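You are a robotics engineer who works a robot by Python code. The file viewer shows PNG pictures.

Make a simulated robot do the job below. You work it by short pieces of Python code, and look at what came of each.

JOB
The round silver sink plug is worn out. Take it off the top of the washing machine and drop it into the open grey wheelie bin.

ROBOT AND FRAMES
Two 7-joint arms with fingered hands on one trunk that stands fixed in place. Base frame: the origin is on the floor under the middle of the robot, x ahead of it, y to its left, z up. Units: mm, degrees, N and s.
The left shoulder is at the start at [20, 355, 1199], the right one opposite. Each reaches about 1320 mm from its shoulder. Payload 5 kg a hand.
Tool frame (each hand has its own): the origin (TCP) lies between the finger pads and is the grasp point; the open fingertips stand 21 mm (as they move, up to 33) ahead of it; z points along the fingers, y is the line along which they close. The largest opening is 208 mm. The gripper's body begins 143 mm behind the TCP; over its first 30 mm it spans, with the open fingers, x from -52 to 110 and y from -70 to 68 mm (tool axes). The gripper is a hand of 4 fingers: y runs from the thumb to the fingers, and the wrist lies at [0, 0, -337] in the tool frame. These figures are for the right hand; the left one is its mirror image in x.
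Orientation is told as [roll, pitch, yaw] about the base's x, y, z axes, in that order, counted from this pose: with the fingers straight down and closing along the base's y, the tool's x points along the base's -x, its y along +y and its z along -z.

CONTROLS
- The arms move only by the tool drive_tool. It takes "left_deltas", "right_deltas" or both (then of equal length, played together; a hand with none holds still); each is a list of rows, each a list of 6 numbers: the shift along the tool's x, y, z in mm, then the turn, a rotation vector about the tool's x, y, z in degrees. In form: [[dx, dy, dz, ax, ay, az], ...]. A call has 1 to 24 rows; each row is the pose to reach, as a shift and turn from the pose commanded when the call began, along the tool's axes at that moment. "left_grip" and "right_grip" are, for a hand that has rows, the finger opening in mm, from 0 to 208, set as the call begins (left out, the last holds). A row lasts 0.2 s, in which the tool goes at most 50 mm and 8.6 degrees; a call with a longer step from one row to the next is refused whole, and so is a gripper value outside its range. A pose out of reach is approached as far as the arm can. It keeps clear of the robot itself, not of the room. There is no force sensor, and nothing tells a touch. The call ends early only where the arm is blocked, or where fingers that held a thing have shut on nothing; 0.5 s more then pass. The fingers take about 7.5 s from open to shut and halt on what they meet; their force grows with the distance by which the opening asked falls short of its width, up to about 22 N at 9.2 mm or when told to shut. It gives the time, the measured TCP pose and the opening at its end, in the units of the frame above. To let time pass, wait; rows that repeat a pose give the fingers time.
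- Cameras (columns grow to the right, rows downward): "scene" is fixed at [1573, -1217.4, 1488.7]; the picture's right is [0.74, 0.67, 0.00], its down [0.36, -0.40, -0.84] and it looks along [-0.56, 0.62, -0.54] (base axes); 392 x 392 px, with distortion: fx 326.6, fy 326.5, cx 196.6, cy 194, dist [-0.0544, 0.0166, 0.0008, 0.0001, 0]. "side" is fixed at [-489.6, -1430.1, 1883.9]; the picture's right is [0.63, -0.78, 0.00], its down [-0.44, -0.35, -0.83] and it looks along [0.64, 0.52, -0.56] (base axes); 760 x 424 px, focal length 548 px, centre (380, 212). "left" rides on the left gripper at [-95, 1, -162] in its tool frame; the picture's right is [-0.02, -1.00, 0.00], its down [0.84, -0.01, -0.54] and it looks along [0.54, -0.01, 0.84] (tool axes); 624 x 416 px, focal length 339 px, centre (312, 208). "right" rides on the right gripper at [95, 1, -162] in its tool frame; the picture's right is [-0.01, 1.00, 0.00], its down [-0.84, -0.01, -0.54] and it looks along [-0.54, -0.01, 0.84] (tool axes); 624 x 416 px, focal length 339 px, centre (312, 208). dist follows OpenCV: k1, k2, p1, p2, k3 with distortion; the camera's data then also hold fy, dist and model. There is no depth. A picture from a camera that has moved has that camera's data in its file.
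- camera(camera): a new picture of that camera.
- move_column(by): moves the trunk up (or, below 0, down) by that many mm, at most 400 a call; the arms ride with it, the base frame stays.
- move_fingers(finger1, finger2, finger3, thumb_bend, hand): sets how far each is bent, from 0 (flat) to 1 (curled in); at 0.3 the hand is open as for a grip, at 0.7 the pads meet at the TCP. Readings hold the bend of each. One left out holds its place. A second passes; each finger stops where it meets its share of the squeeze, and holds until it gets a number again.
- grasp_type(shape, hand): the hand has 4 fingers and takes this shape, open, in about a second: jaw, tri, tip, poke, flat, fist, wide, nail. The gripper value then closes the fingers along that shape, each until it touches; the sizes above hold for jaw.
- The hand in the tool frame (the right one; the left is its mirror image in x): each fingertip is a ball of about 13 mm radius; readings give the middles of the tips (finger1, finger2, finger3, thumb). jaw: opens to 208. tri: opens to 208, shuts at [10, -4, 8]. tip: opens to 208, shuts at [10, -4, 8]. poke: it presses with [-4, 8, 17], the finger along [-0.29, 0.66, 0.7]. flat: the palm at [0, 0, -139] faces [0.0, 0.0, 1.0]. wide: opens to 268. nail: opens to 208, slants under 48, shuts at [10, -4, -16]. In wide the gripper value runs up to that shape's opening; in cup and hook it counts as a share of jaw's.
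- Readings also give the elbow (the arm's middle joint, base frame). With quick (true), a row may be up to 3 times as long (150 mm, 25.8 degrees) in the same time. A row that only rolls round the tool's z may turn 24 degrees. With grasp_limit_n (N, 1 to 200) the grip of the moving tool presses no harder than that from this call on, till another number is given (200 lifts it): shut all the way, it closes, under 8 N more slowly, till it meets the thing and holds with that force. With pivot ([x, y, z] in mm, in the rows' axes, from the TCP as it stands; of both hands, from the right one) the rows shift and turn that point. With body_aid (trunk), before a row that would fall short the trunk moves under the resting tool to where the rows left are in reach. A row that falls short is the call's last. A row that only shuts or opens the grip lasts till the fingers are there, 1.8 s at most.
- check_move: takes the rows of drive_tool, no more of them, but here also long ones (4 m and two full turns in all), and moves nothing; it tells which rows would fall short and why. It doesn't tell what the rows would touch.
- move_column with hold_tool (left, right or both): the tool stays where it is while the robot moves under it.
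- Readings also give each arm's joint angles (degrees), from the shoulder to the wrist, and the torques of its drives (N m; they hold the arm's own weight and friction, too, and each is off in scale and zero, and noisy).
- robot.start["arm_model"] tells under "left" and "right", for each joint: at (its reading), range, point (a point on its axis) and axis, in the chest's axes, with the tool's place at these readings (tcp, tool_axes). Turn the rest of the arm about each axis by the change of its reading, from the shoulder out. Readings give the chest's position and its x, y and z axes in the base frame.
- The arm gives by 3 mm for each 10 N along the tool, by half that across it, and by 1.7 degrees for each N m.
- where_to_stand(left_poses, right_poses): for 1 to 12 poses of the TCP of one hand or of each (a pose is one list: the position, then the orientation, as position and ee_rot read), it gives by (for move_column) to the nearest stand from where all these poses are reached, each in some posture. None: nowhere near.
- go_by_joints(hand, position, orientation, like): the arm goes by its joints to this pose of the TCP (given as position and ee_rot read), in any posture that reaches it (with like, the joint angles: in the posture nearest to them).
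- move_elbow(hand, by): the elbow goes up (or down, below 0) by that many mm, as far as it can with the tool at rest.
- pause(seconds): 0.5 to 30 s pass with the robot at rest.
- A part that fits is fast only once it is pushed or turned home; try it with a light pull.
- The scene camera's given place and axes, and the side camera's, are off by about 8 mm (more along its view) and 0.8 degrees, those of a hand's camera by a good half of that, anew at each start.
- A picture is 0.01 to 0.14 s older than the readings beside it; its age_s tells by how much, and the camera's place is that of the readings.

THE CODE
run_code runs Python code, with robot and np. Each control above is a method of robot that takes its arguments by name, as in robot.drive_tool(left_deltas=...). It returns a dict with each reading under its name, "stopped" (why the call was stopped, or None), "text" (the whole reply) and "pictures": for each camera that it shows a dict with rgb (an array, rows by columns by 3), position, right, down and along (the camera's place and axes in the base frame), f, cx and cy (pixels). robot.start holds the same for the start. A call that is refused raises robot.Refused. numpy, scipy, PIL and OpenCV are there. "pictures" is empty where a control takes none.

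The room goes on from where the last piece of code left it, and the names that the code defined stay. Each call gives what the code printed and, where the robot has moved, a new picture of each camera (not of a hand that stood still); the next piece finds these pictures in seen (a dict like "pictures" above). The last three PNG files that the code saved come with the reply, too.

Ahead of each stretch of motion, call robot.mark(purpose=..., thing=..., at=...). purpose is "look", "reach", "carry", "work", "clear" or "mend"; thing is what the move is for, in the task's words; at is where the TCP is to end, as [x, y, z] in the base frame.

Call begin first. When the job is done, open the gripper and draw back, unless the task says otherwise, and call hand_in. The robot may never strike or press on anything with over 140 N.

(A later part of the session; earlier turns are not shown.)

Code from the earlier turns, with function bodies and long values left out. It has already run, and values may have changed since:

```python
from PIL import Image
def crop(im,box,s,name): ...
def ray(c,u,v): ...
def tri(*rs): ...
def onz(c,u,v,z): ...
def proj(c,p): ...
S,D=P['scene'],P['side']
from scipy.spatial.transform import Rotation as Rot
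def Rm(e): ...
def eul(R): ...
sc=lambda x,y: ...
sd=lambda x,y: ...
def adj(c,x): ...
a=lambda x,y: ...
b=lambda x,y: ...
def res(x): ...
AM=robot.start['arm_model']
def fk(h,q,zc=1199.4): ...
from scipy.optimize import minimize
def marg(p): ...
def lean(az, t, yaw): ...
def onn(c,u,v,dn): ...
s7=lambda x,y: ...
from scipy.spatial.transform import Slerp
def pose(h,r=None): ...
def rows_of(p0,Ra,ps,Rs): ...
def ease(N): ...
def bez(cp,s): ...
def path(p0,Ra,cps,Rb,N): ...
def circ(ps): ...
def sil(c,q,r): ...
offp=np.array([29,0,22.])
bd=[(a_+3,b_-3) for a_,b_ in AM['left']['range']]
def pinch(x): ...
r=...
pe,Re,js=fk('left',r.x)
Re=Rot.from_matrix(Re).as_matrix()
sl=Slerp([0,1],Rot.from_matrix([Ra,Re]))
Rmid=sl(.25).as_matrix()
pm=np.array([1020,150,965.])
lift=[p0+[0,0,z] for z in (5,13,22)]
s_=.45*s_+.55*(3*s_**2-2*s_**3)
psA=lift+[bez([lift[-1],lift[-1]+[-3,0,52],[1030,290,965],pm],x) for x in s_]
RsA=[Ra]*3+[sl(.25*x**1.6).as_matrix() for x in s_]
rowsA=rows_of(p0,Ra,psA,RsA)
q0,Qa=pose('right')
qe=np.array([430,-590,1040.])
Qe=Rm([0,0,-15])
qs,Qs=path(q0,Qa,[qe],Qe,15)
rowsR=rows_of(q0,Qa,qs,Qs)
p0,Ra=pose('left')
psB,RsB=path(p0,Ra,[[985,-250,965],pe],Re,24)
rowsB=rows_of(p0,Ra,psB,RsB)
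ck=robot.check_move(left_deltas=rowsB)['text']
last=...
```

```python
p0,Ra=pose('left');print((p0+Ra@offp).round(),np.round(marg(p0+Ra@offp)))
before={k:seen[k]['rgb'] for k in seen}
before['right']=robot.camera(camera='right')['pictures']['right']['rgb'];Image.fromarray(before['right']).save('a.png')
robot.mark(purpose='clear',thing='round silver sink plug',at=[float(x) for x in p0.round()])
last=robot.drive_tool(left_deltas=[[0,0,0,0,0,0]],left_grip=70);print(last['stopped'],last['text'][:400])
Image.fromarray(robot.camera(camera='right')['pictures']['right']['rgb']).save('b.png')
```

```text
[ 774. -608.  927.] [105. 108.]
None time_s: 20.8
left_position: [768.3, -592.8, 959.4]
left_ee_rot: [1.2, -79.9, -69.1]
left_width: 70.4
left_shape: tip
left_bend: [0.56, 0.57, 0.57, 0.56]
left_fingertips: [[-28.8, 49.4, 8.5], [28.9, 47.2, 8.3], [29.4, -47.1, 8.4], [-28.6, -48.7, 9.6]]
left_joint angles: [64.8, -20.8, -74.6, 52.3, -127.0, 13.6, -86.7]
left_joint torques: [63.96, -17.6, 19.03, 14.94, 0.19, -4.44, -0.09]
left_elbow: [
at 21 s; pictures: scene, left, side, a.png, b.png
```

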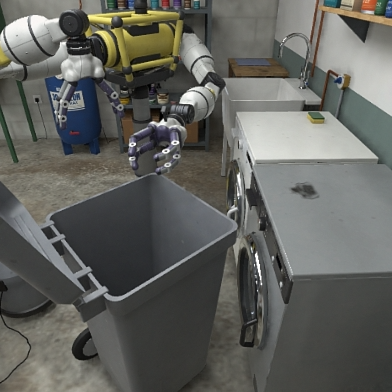

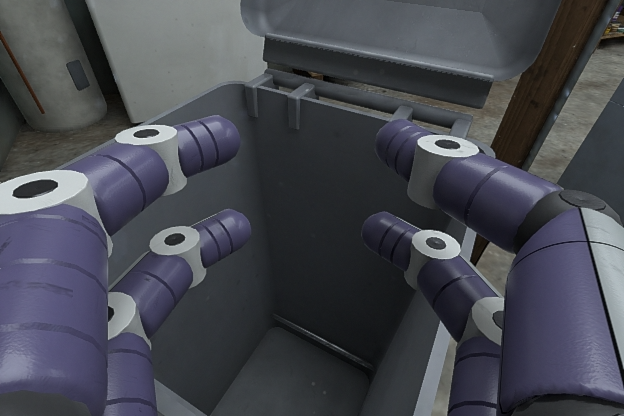

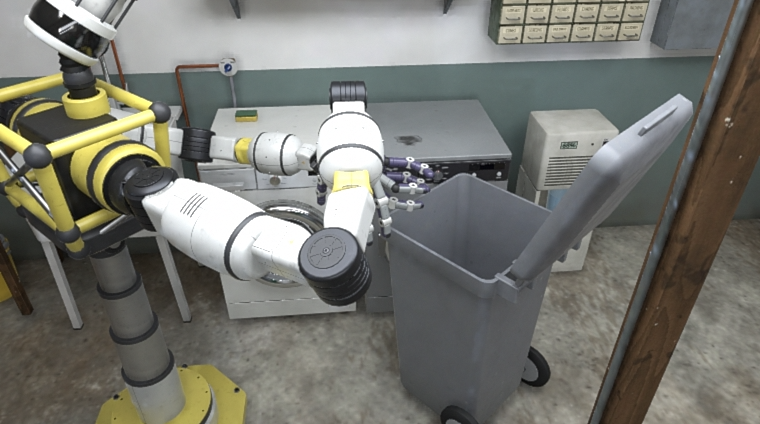

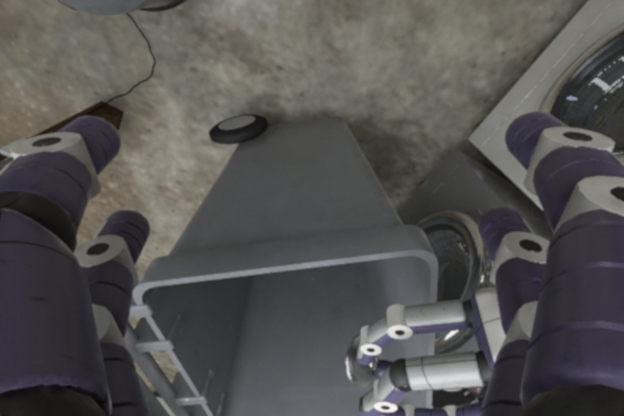

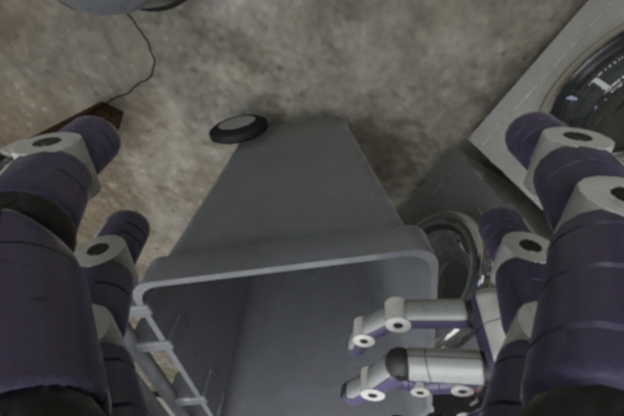

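```python
p0,Ra=pose('left');w=p0-337*Ra[:,2]
Rb=lean(-69,62,-69);pb=np.array([w[0]+22,w[1]+2,1290.])+337*Rb[:,2]
ps,Rs=path(p0,Ra,[pb],Rb,9);rows=rows_of(p0,Ra,ps,Rs)
ck=robot.check_move(left_deltas=rows)['text'];print(w,pb,ck)
if ck.startswith('every'):
    robot.mark(purpose='clear',thing='open grey wheelie bin',at=[float(x) for x in pb.round()])
    last=robot.drive_tool(left_deltas=rows,left_grip=130);print(last['stopped'],last['text'][:450])
```

```text
[ 643.37505337 -285.43759732 1018.4856254 ] [ 772.00863327 -561.22757026 1131.78808334] left hand would fall short: row 3, 4, 5, 6, 7, 8, 9 (row 3: the arm would meet the robot's body; short by 22.0 mm and 2.0 degrees; no clear posture reaches the last pose from here; it does with the tool turned by [-14.0, -5.0, 0.0] degrees about the base axes; with body_aid the robot looks for a place from which the rows are in reach)
left fingertips at the last pose, as now bent (base frame): [[824.0, -564.0, 1153.0], [813.0, -538.0, 1102.0], [726.0, -572.0, 1102.0], [735.0, -598.0, 1153.0]]
at 21 s; pictures: scene, side
```

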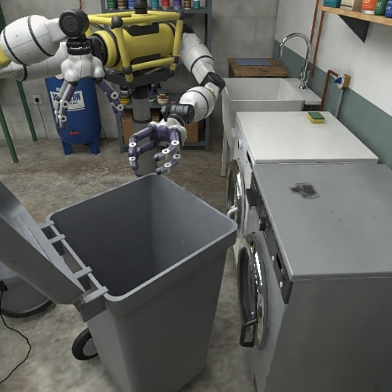

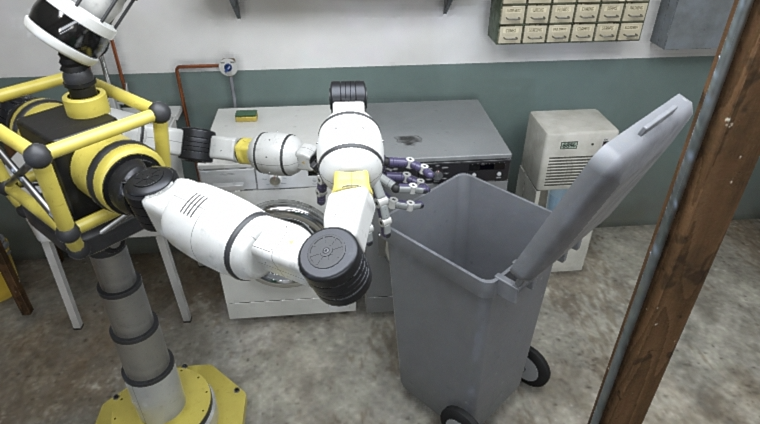

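```python
cands={}
for dx,dy,wz in ((35,25,1290),(50,45,1290),(65,65,1290),(80,90,1290),(50,45,1380),(30,25,1400)):
    Rb=lean(-78,62,-78);pb=np.array([w[0]+dx,w[1]+dy,wz])+337*Rb[:,2]
    ps,Rs=path(p0,Ra,[[pb[0]+15,pb[1]+5,p0[2]+50],pb],Rb,10);rows=rows_of(p0,Ra,ps,Rs)
    cam=pb+Rb@np.array([-95,1,-162]);f=np.array([790,-630,40.]);x=cam+(f-cam)*(cam[2]-835)/(cam[2]-40)
    cands[(dx,dy,wz)]=(rows,pb)
    print(dx,dy,wz,pb.round(),cam.round(),np.round(marg(x)),robot.check_move(left_deltas=rows)['text'][:170])
```

```text
35 25 1290 [ 740. -551. 1132.] [ 721. -455. 1292.] [66. 22.] left hand would fall short: row 7, 9, 10 (row 7: the arm would meet the robot's body; short by 17.0 mm and 2.0 degrees; no clear posture reaches the last pose from here; 
50 45 1290 [ 755. -531. 1132.] [ 736. -435. 1292.] [74.  9.] left hand would fall short: row 10 (row 10: the arm would meet the robot's body; short by 9.0 mm and 1.0 degrees; no clear posture reaches the last pose from here; it doe
65 65 1290 [ 770. -511. 1132.] [ 751. -415. 1292.] [82. -5.] every row is in reach
left fingertips at the last pose, as now bent (base frame): [[822.0, -522.0, 1153.0], [815.0, -495.0, 1102.0], [723.0, -515.0, 1102.0], [728.0, -542
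80 90 1290 [ 785. -486. 1132.] [ 766. -390. 1292.] [ 90. -22.] every row is in reach
left fingertips at the last pose, as now bent (base frame): [[837.0, -498.0, 1153.0], [830.0, -470.0, 1102.0], [738.0, -490.0, 1102.0], [743.0, -517
50 45 1380 [ 755. -531. 1222.] [ 736. -435. 1382.] [77. 17.] left hand would fall short: row 9, 10 (row 9: the arm would meet the robot's body; short by 31.0 mm and 2.0 degrees; no clear posture reaches the last pose from here; it 
30 25 1400 [ 735. -551. 1242.] [ 716. -455. 1402.] [68. 31.] left hand would fall short: row 8, 9, 10 (row 8: the arm would meet the robot's body; short by 33.0 mm and 2.0 degrees; no clear posture reaches the last pose from here;
at 21 s; pictures: scene, side
```

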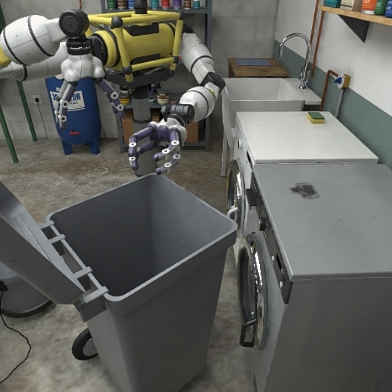

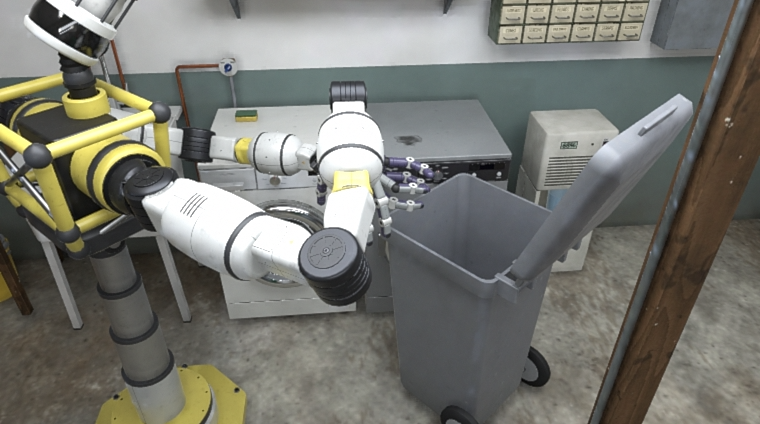

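```python
best=None
for dx,dy,wz in ((30,25,1220),(35,35,1240),(42,42,1260),(50,50,1275),(55,55,1290),(40,52,1280),(65,65,1290)):
    Rb=lean(-78,60,-78);pb=np.array([w[0]+dx,w[1]+dy,wz])+337*Rb[:,2]
    ps,Rs=path(p0,Ra,[[pb[0]+15,pb[1]+5,p0[2]+50],pb],Rb,10);rows=rows_of(p0,Ra,ps,Rs)
    cam=pb+Rb@np.array([-95,1,-162]);f=np.array([790,-630,40.]);x=cam+(f-cam)*(cam[2]-835)/(cam[2]-40)
    ok=robot.check_move(left_deltas=rows)['text'].startswith('every');print(dx,dy,wz,pb.round(),np.round(marg(x)),ok)
    if ok and (best is None or marg(x)[1]>best[0]):best=(marg(x)[1],rows,pb)
if best:
    robot.mark(purpose='clear',thing='open grey wheelie bin',at=[float(x) for x in best[2].round()])
    last=robot.drive_tool(left_deltas=best[1],left_grip=130);print(last['stopped'],last['text'][:450])
```

```text
30 25 1220 [ 734. -546. 1052.] [59. 16.] False
35 35 1240 [ 739. -536. 1072.] [63. 11.] False
42 42 1260 [ 746. -529. 1092.] [68.  8.] True
50 50 1275 [ 754. -521. 1106.] [73.  3.] True
55 55 1290 [ 759. -516. 1122.] [76.  1.] True
40 52 1280 [ 744. -519. 1112.] [66.  3.] True
65 65 1290 [ 769. -506. 1122.] [82. -6.] True
None time_s: 23.8
left_position: [747.5, -527.7, 1084.4]
left_ee_rot: [0.0, -61.0, -77.8]
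left_width: 128.9
left_shape: tip
left_bend: [0.45, 0.45, 0.45, 0.45]
left_fingertips: [[-29.7, 76.8, 8.6], [28.5, 77.0, 9.0], [29.9, -77.8, 7.9], [-29.5, -77.8, 9.1]]
left_joint angles: [83.1, -15.6, -72.3, 58.1, -97.4, 42.3, -100.0]
left_joint torques: [67.24, -1.8, 24.48, 6.87, 0.73, -3.74, 0.06]
left_elbow: [501.2, 182.0, 1152.2]
left hand out of reach, appro
at 24 s; pictures: scene, left, side
```

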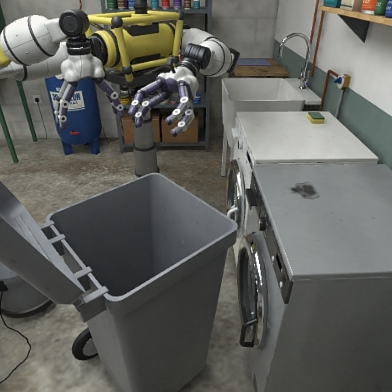

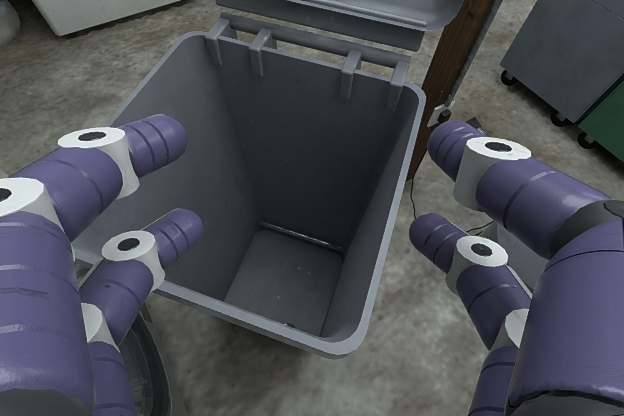

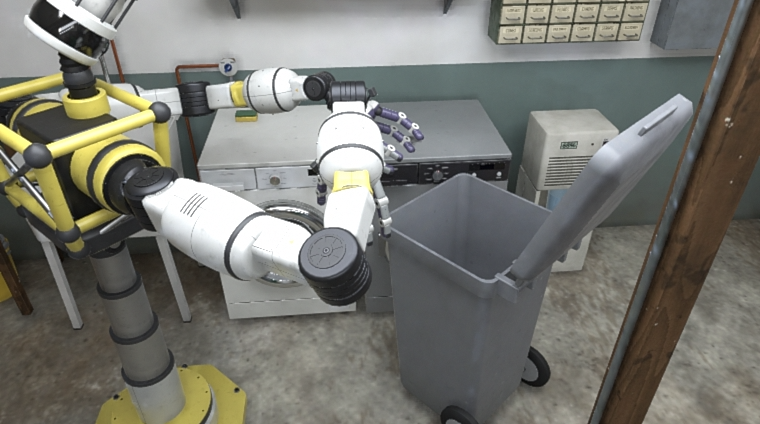

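```python
print(last['text'][400:])
V=seen['left'];crop(V['rgb'],(260,300,320,345),16,'a.png');print(onz(V,289,325,30))
print(robot.camera(camera='right')['pictures'].keys())
Image.fromarray(robot.camera(camera='right')['pictures']['right']['rgb']).save('b.png')
crop(np.vstack([D['rgb'][95:135,215:305],seen['side']['rgb'][95:135,215:305]]),(0,0,90,80),10,'c.png')
```

```text
01.2, 182.0, 1152.2]
left hand out of reach, approached as far as the arm can: row 10 (row 10: the arm would meet the robot's body; short by 7.0 mm and 1.0 degrees)
right_position: [430.6, -590.2, 1039.5]
right_ee_rot: [-0.1, 0.0, -15.0]
right_width: 208.0
right_shape: jaw
right_bend: [0.3, 0.3, 0.3, 0.3]
right_fingertips: [[29.9, 116.5, 9.4], [-29.2, 116.1, 9.0], [-29.1, -116.0, 9.1], [28.7, -116.8, 7.7]]
right_joint angles: [100.1, 87.1, -76.4, 127.0, -74.9, 108.4, 147.6]
right_joint torques: [26.21, -8.62, 23.05, -4.43, 0.41, 0.0, -0.16]
right_elbow: [77.6, -864.2, 1217.4]
left joints allow a turn about the tool's z of: [70.0, 0.0]
trunk travel left (down, up): [-577.0, 44.0]
chest position: [0.5, -1.1, 1199.8]
chest axes: [[1.0, 0.0, -0.0007], [0.0, 1.0, 0.0002], [0.0007, -0.0002, 1.0]]
[ 835.  -614.9   30. ]
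dict_keys(['right'])
at 24 s; pictures: a.png, b.png, c.png
```

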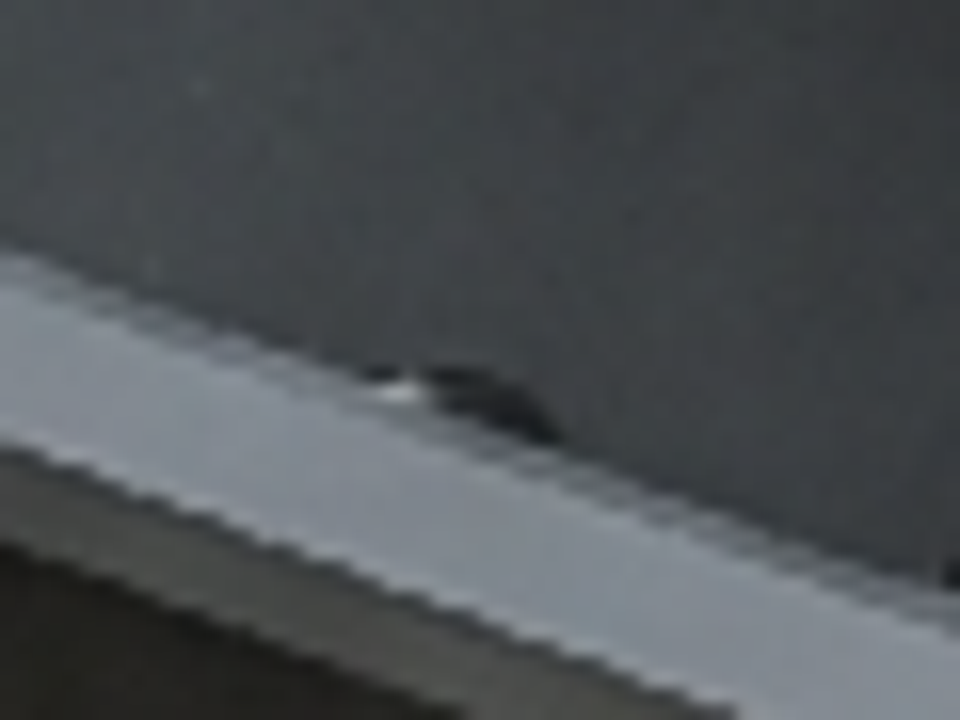

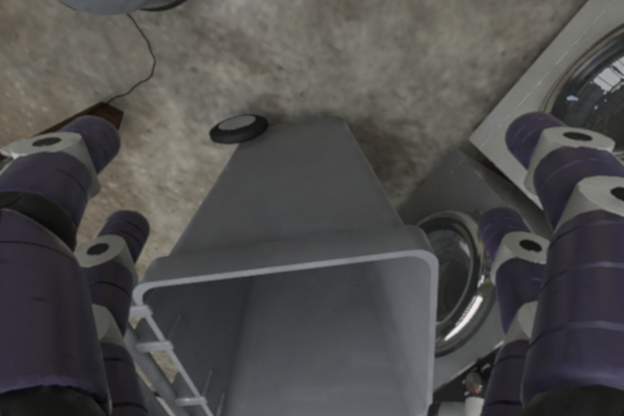

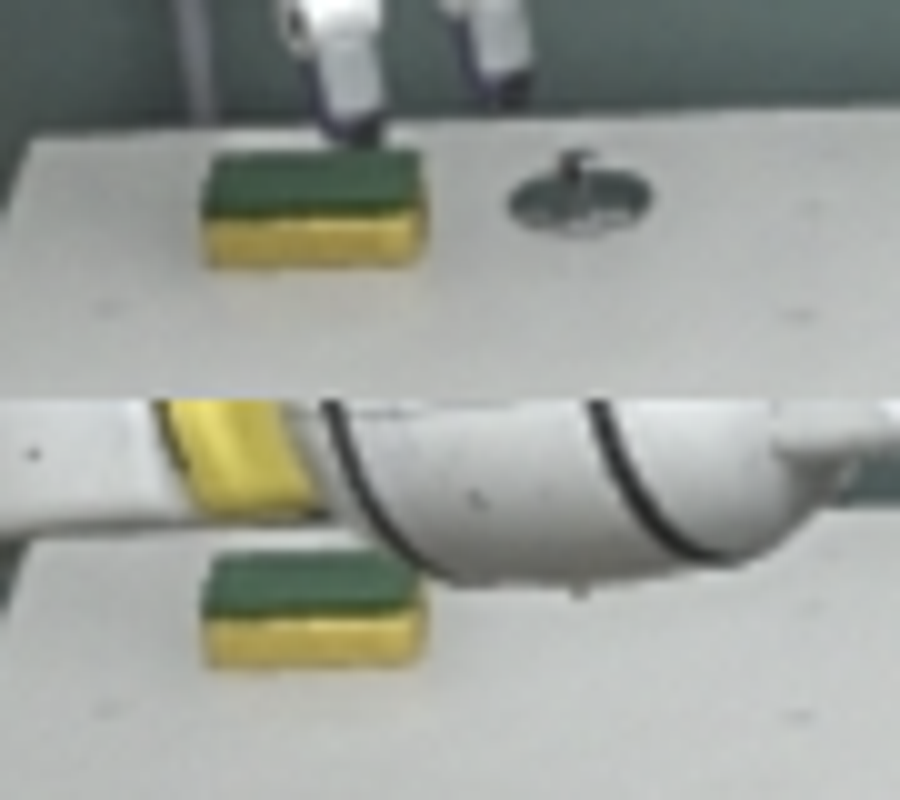

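Request:
hand_in()

```text
Handed in.
```

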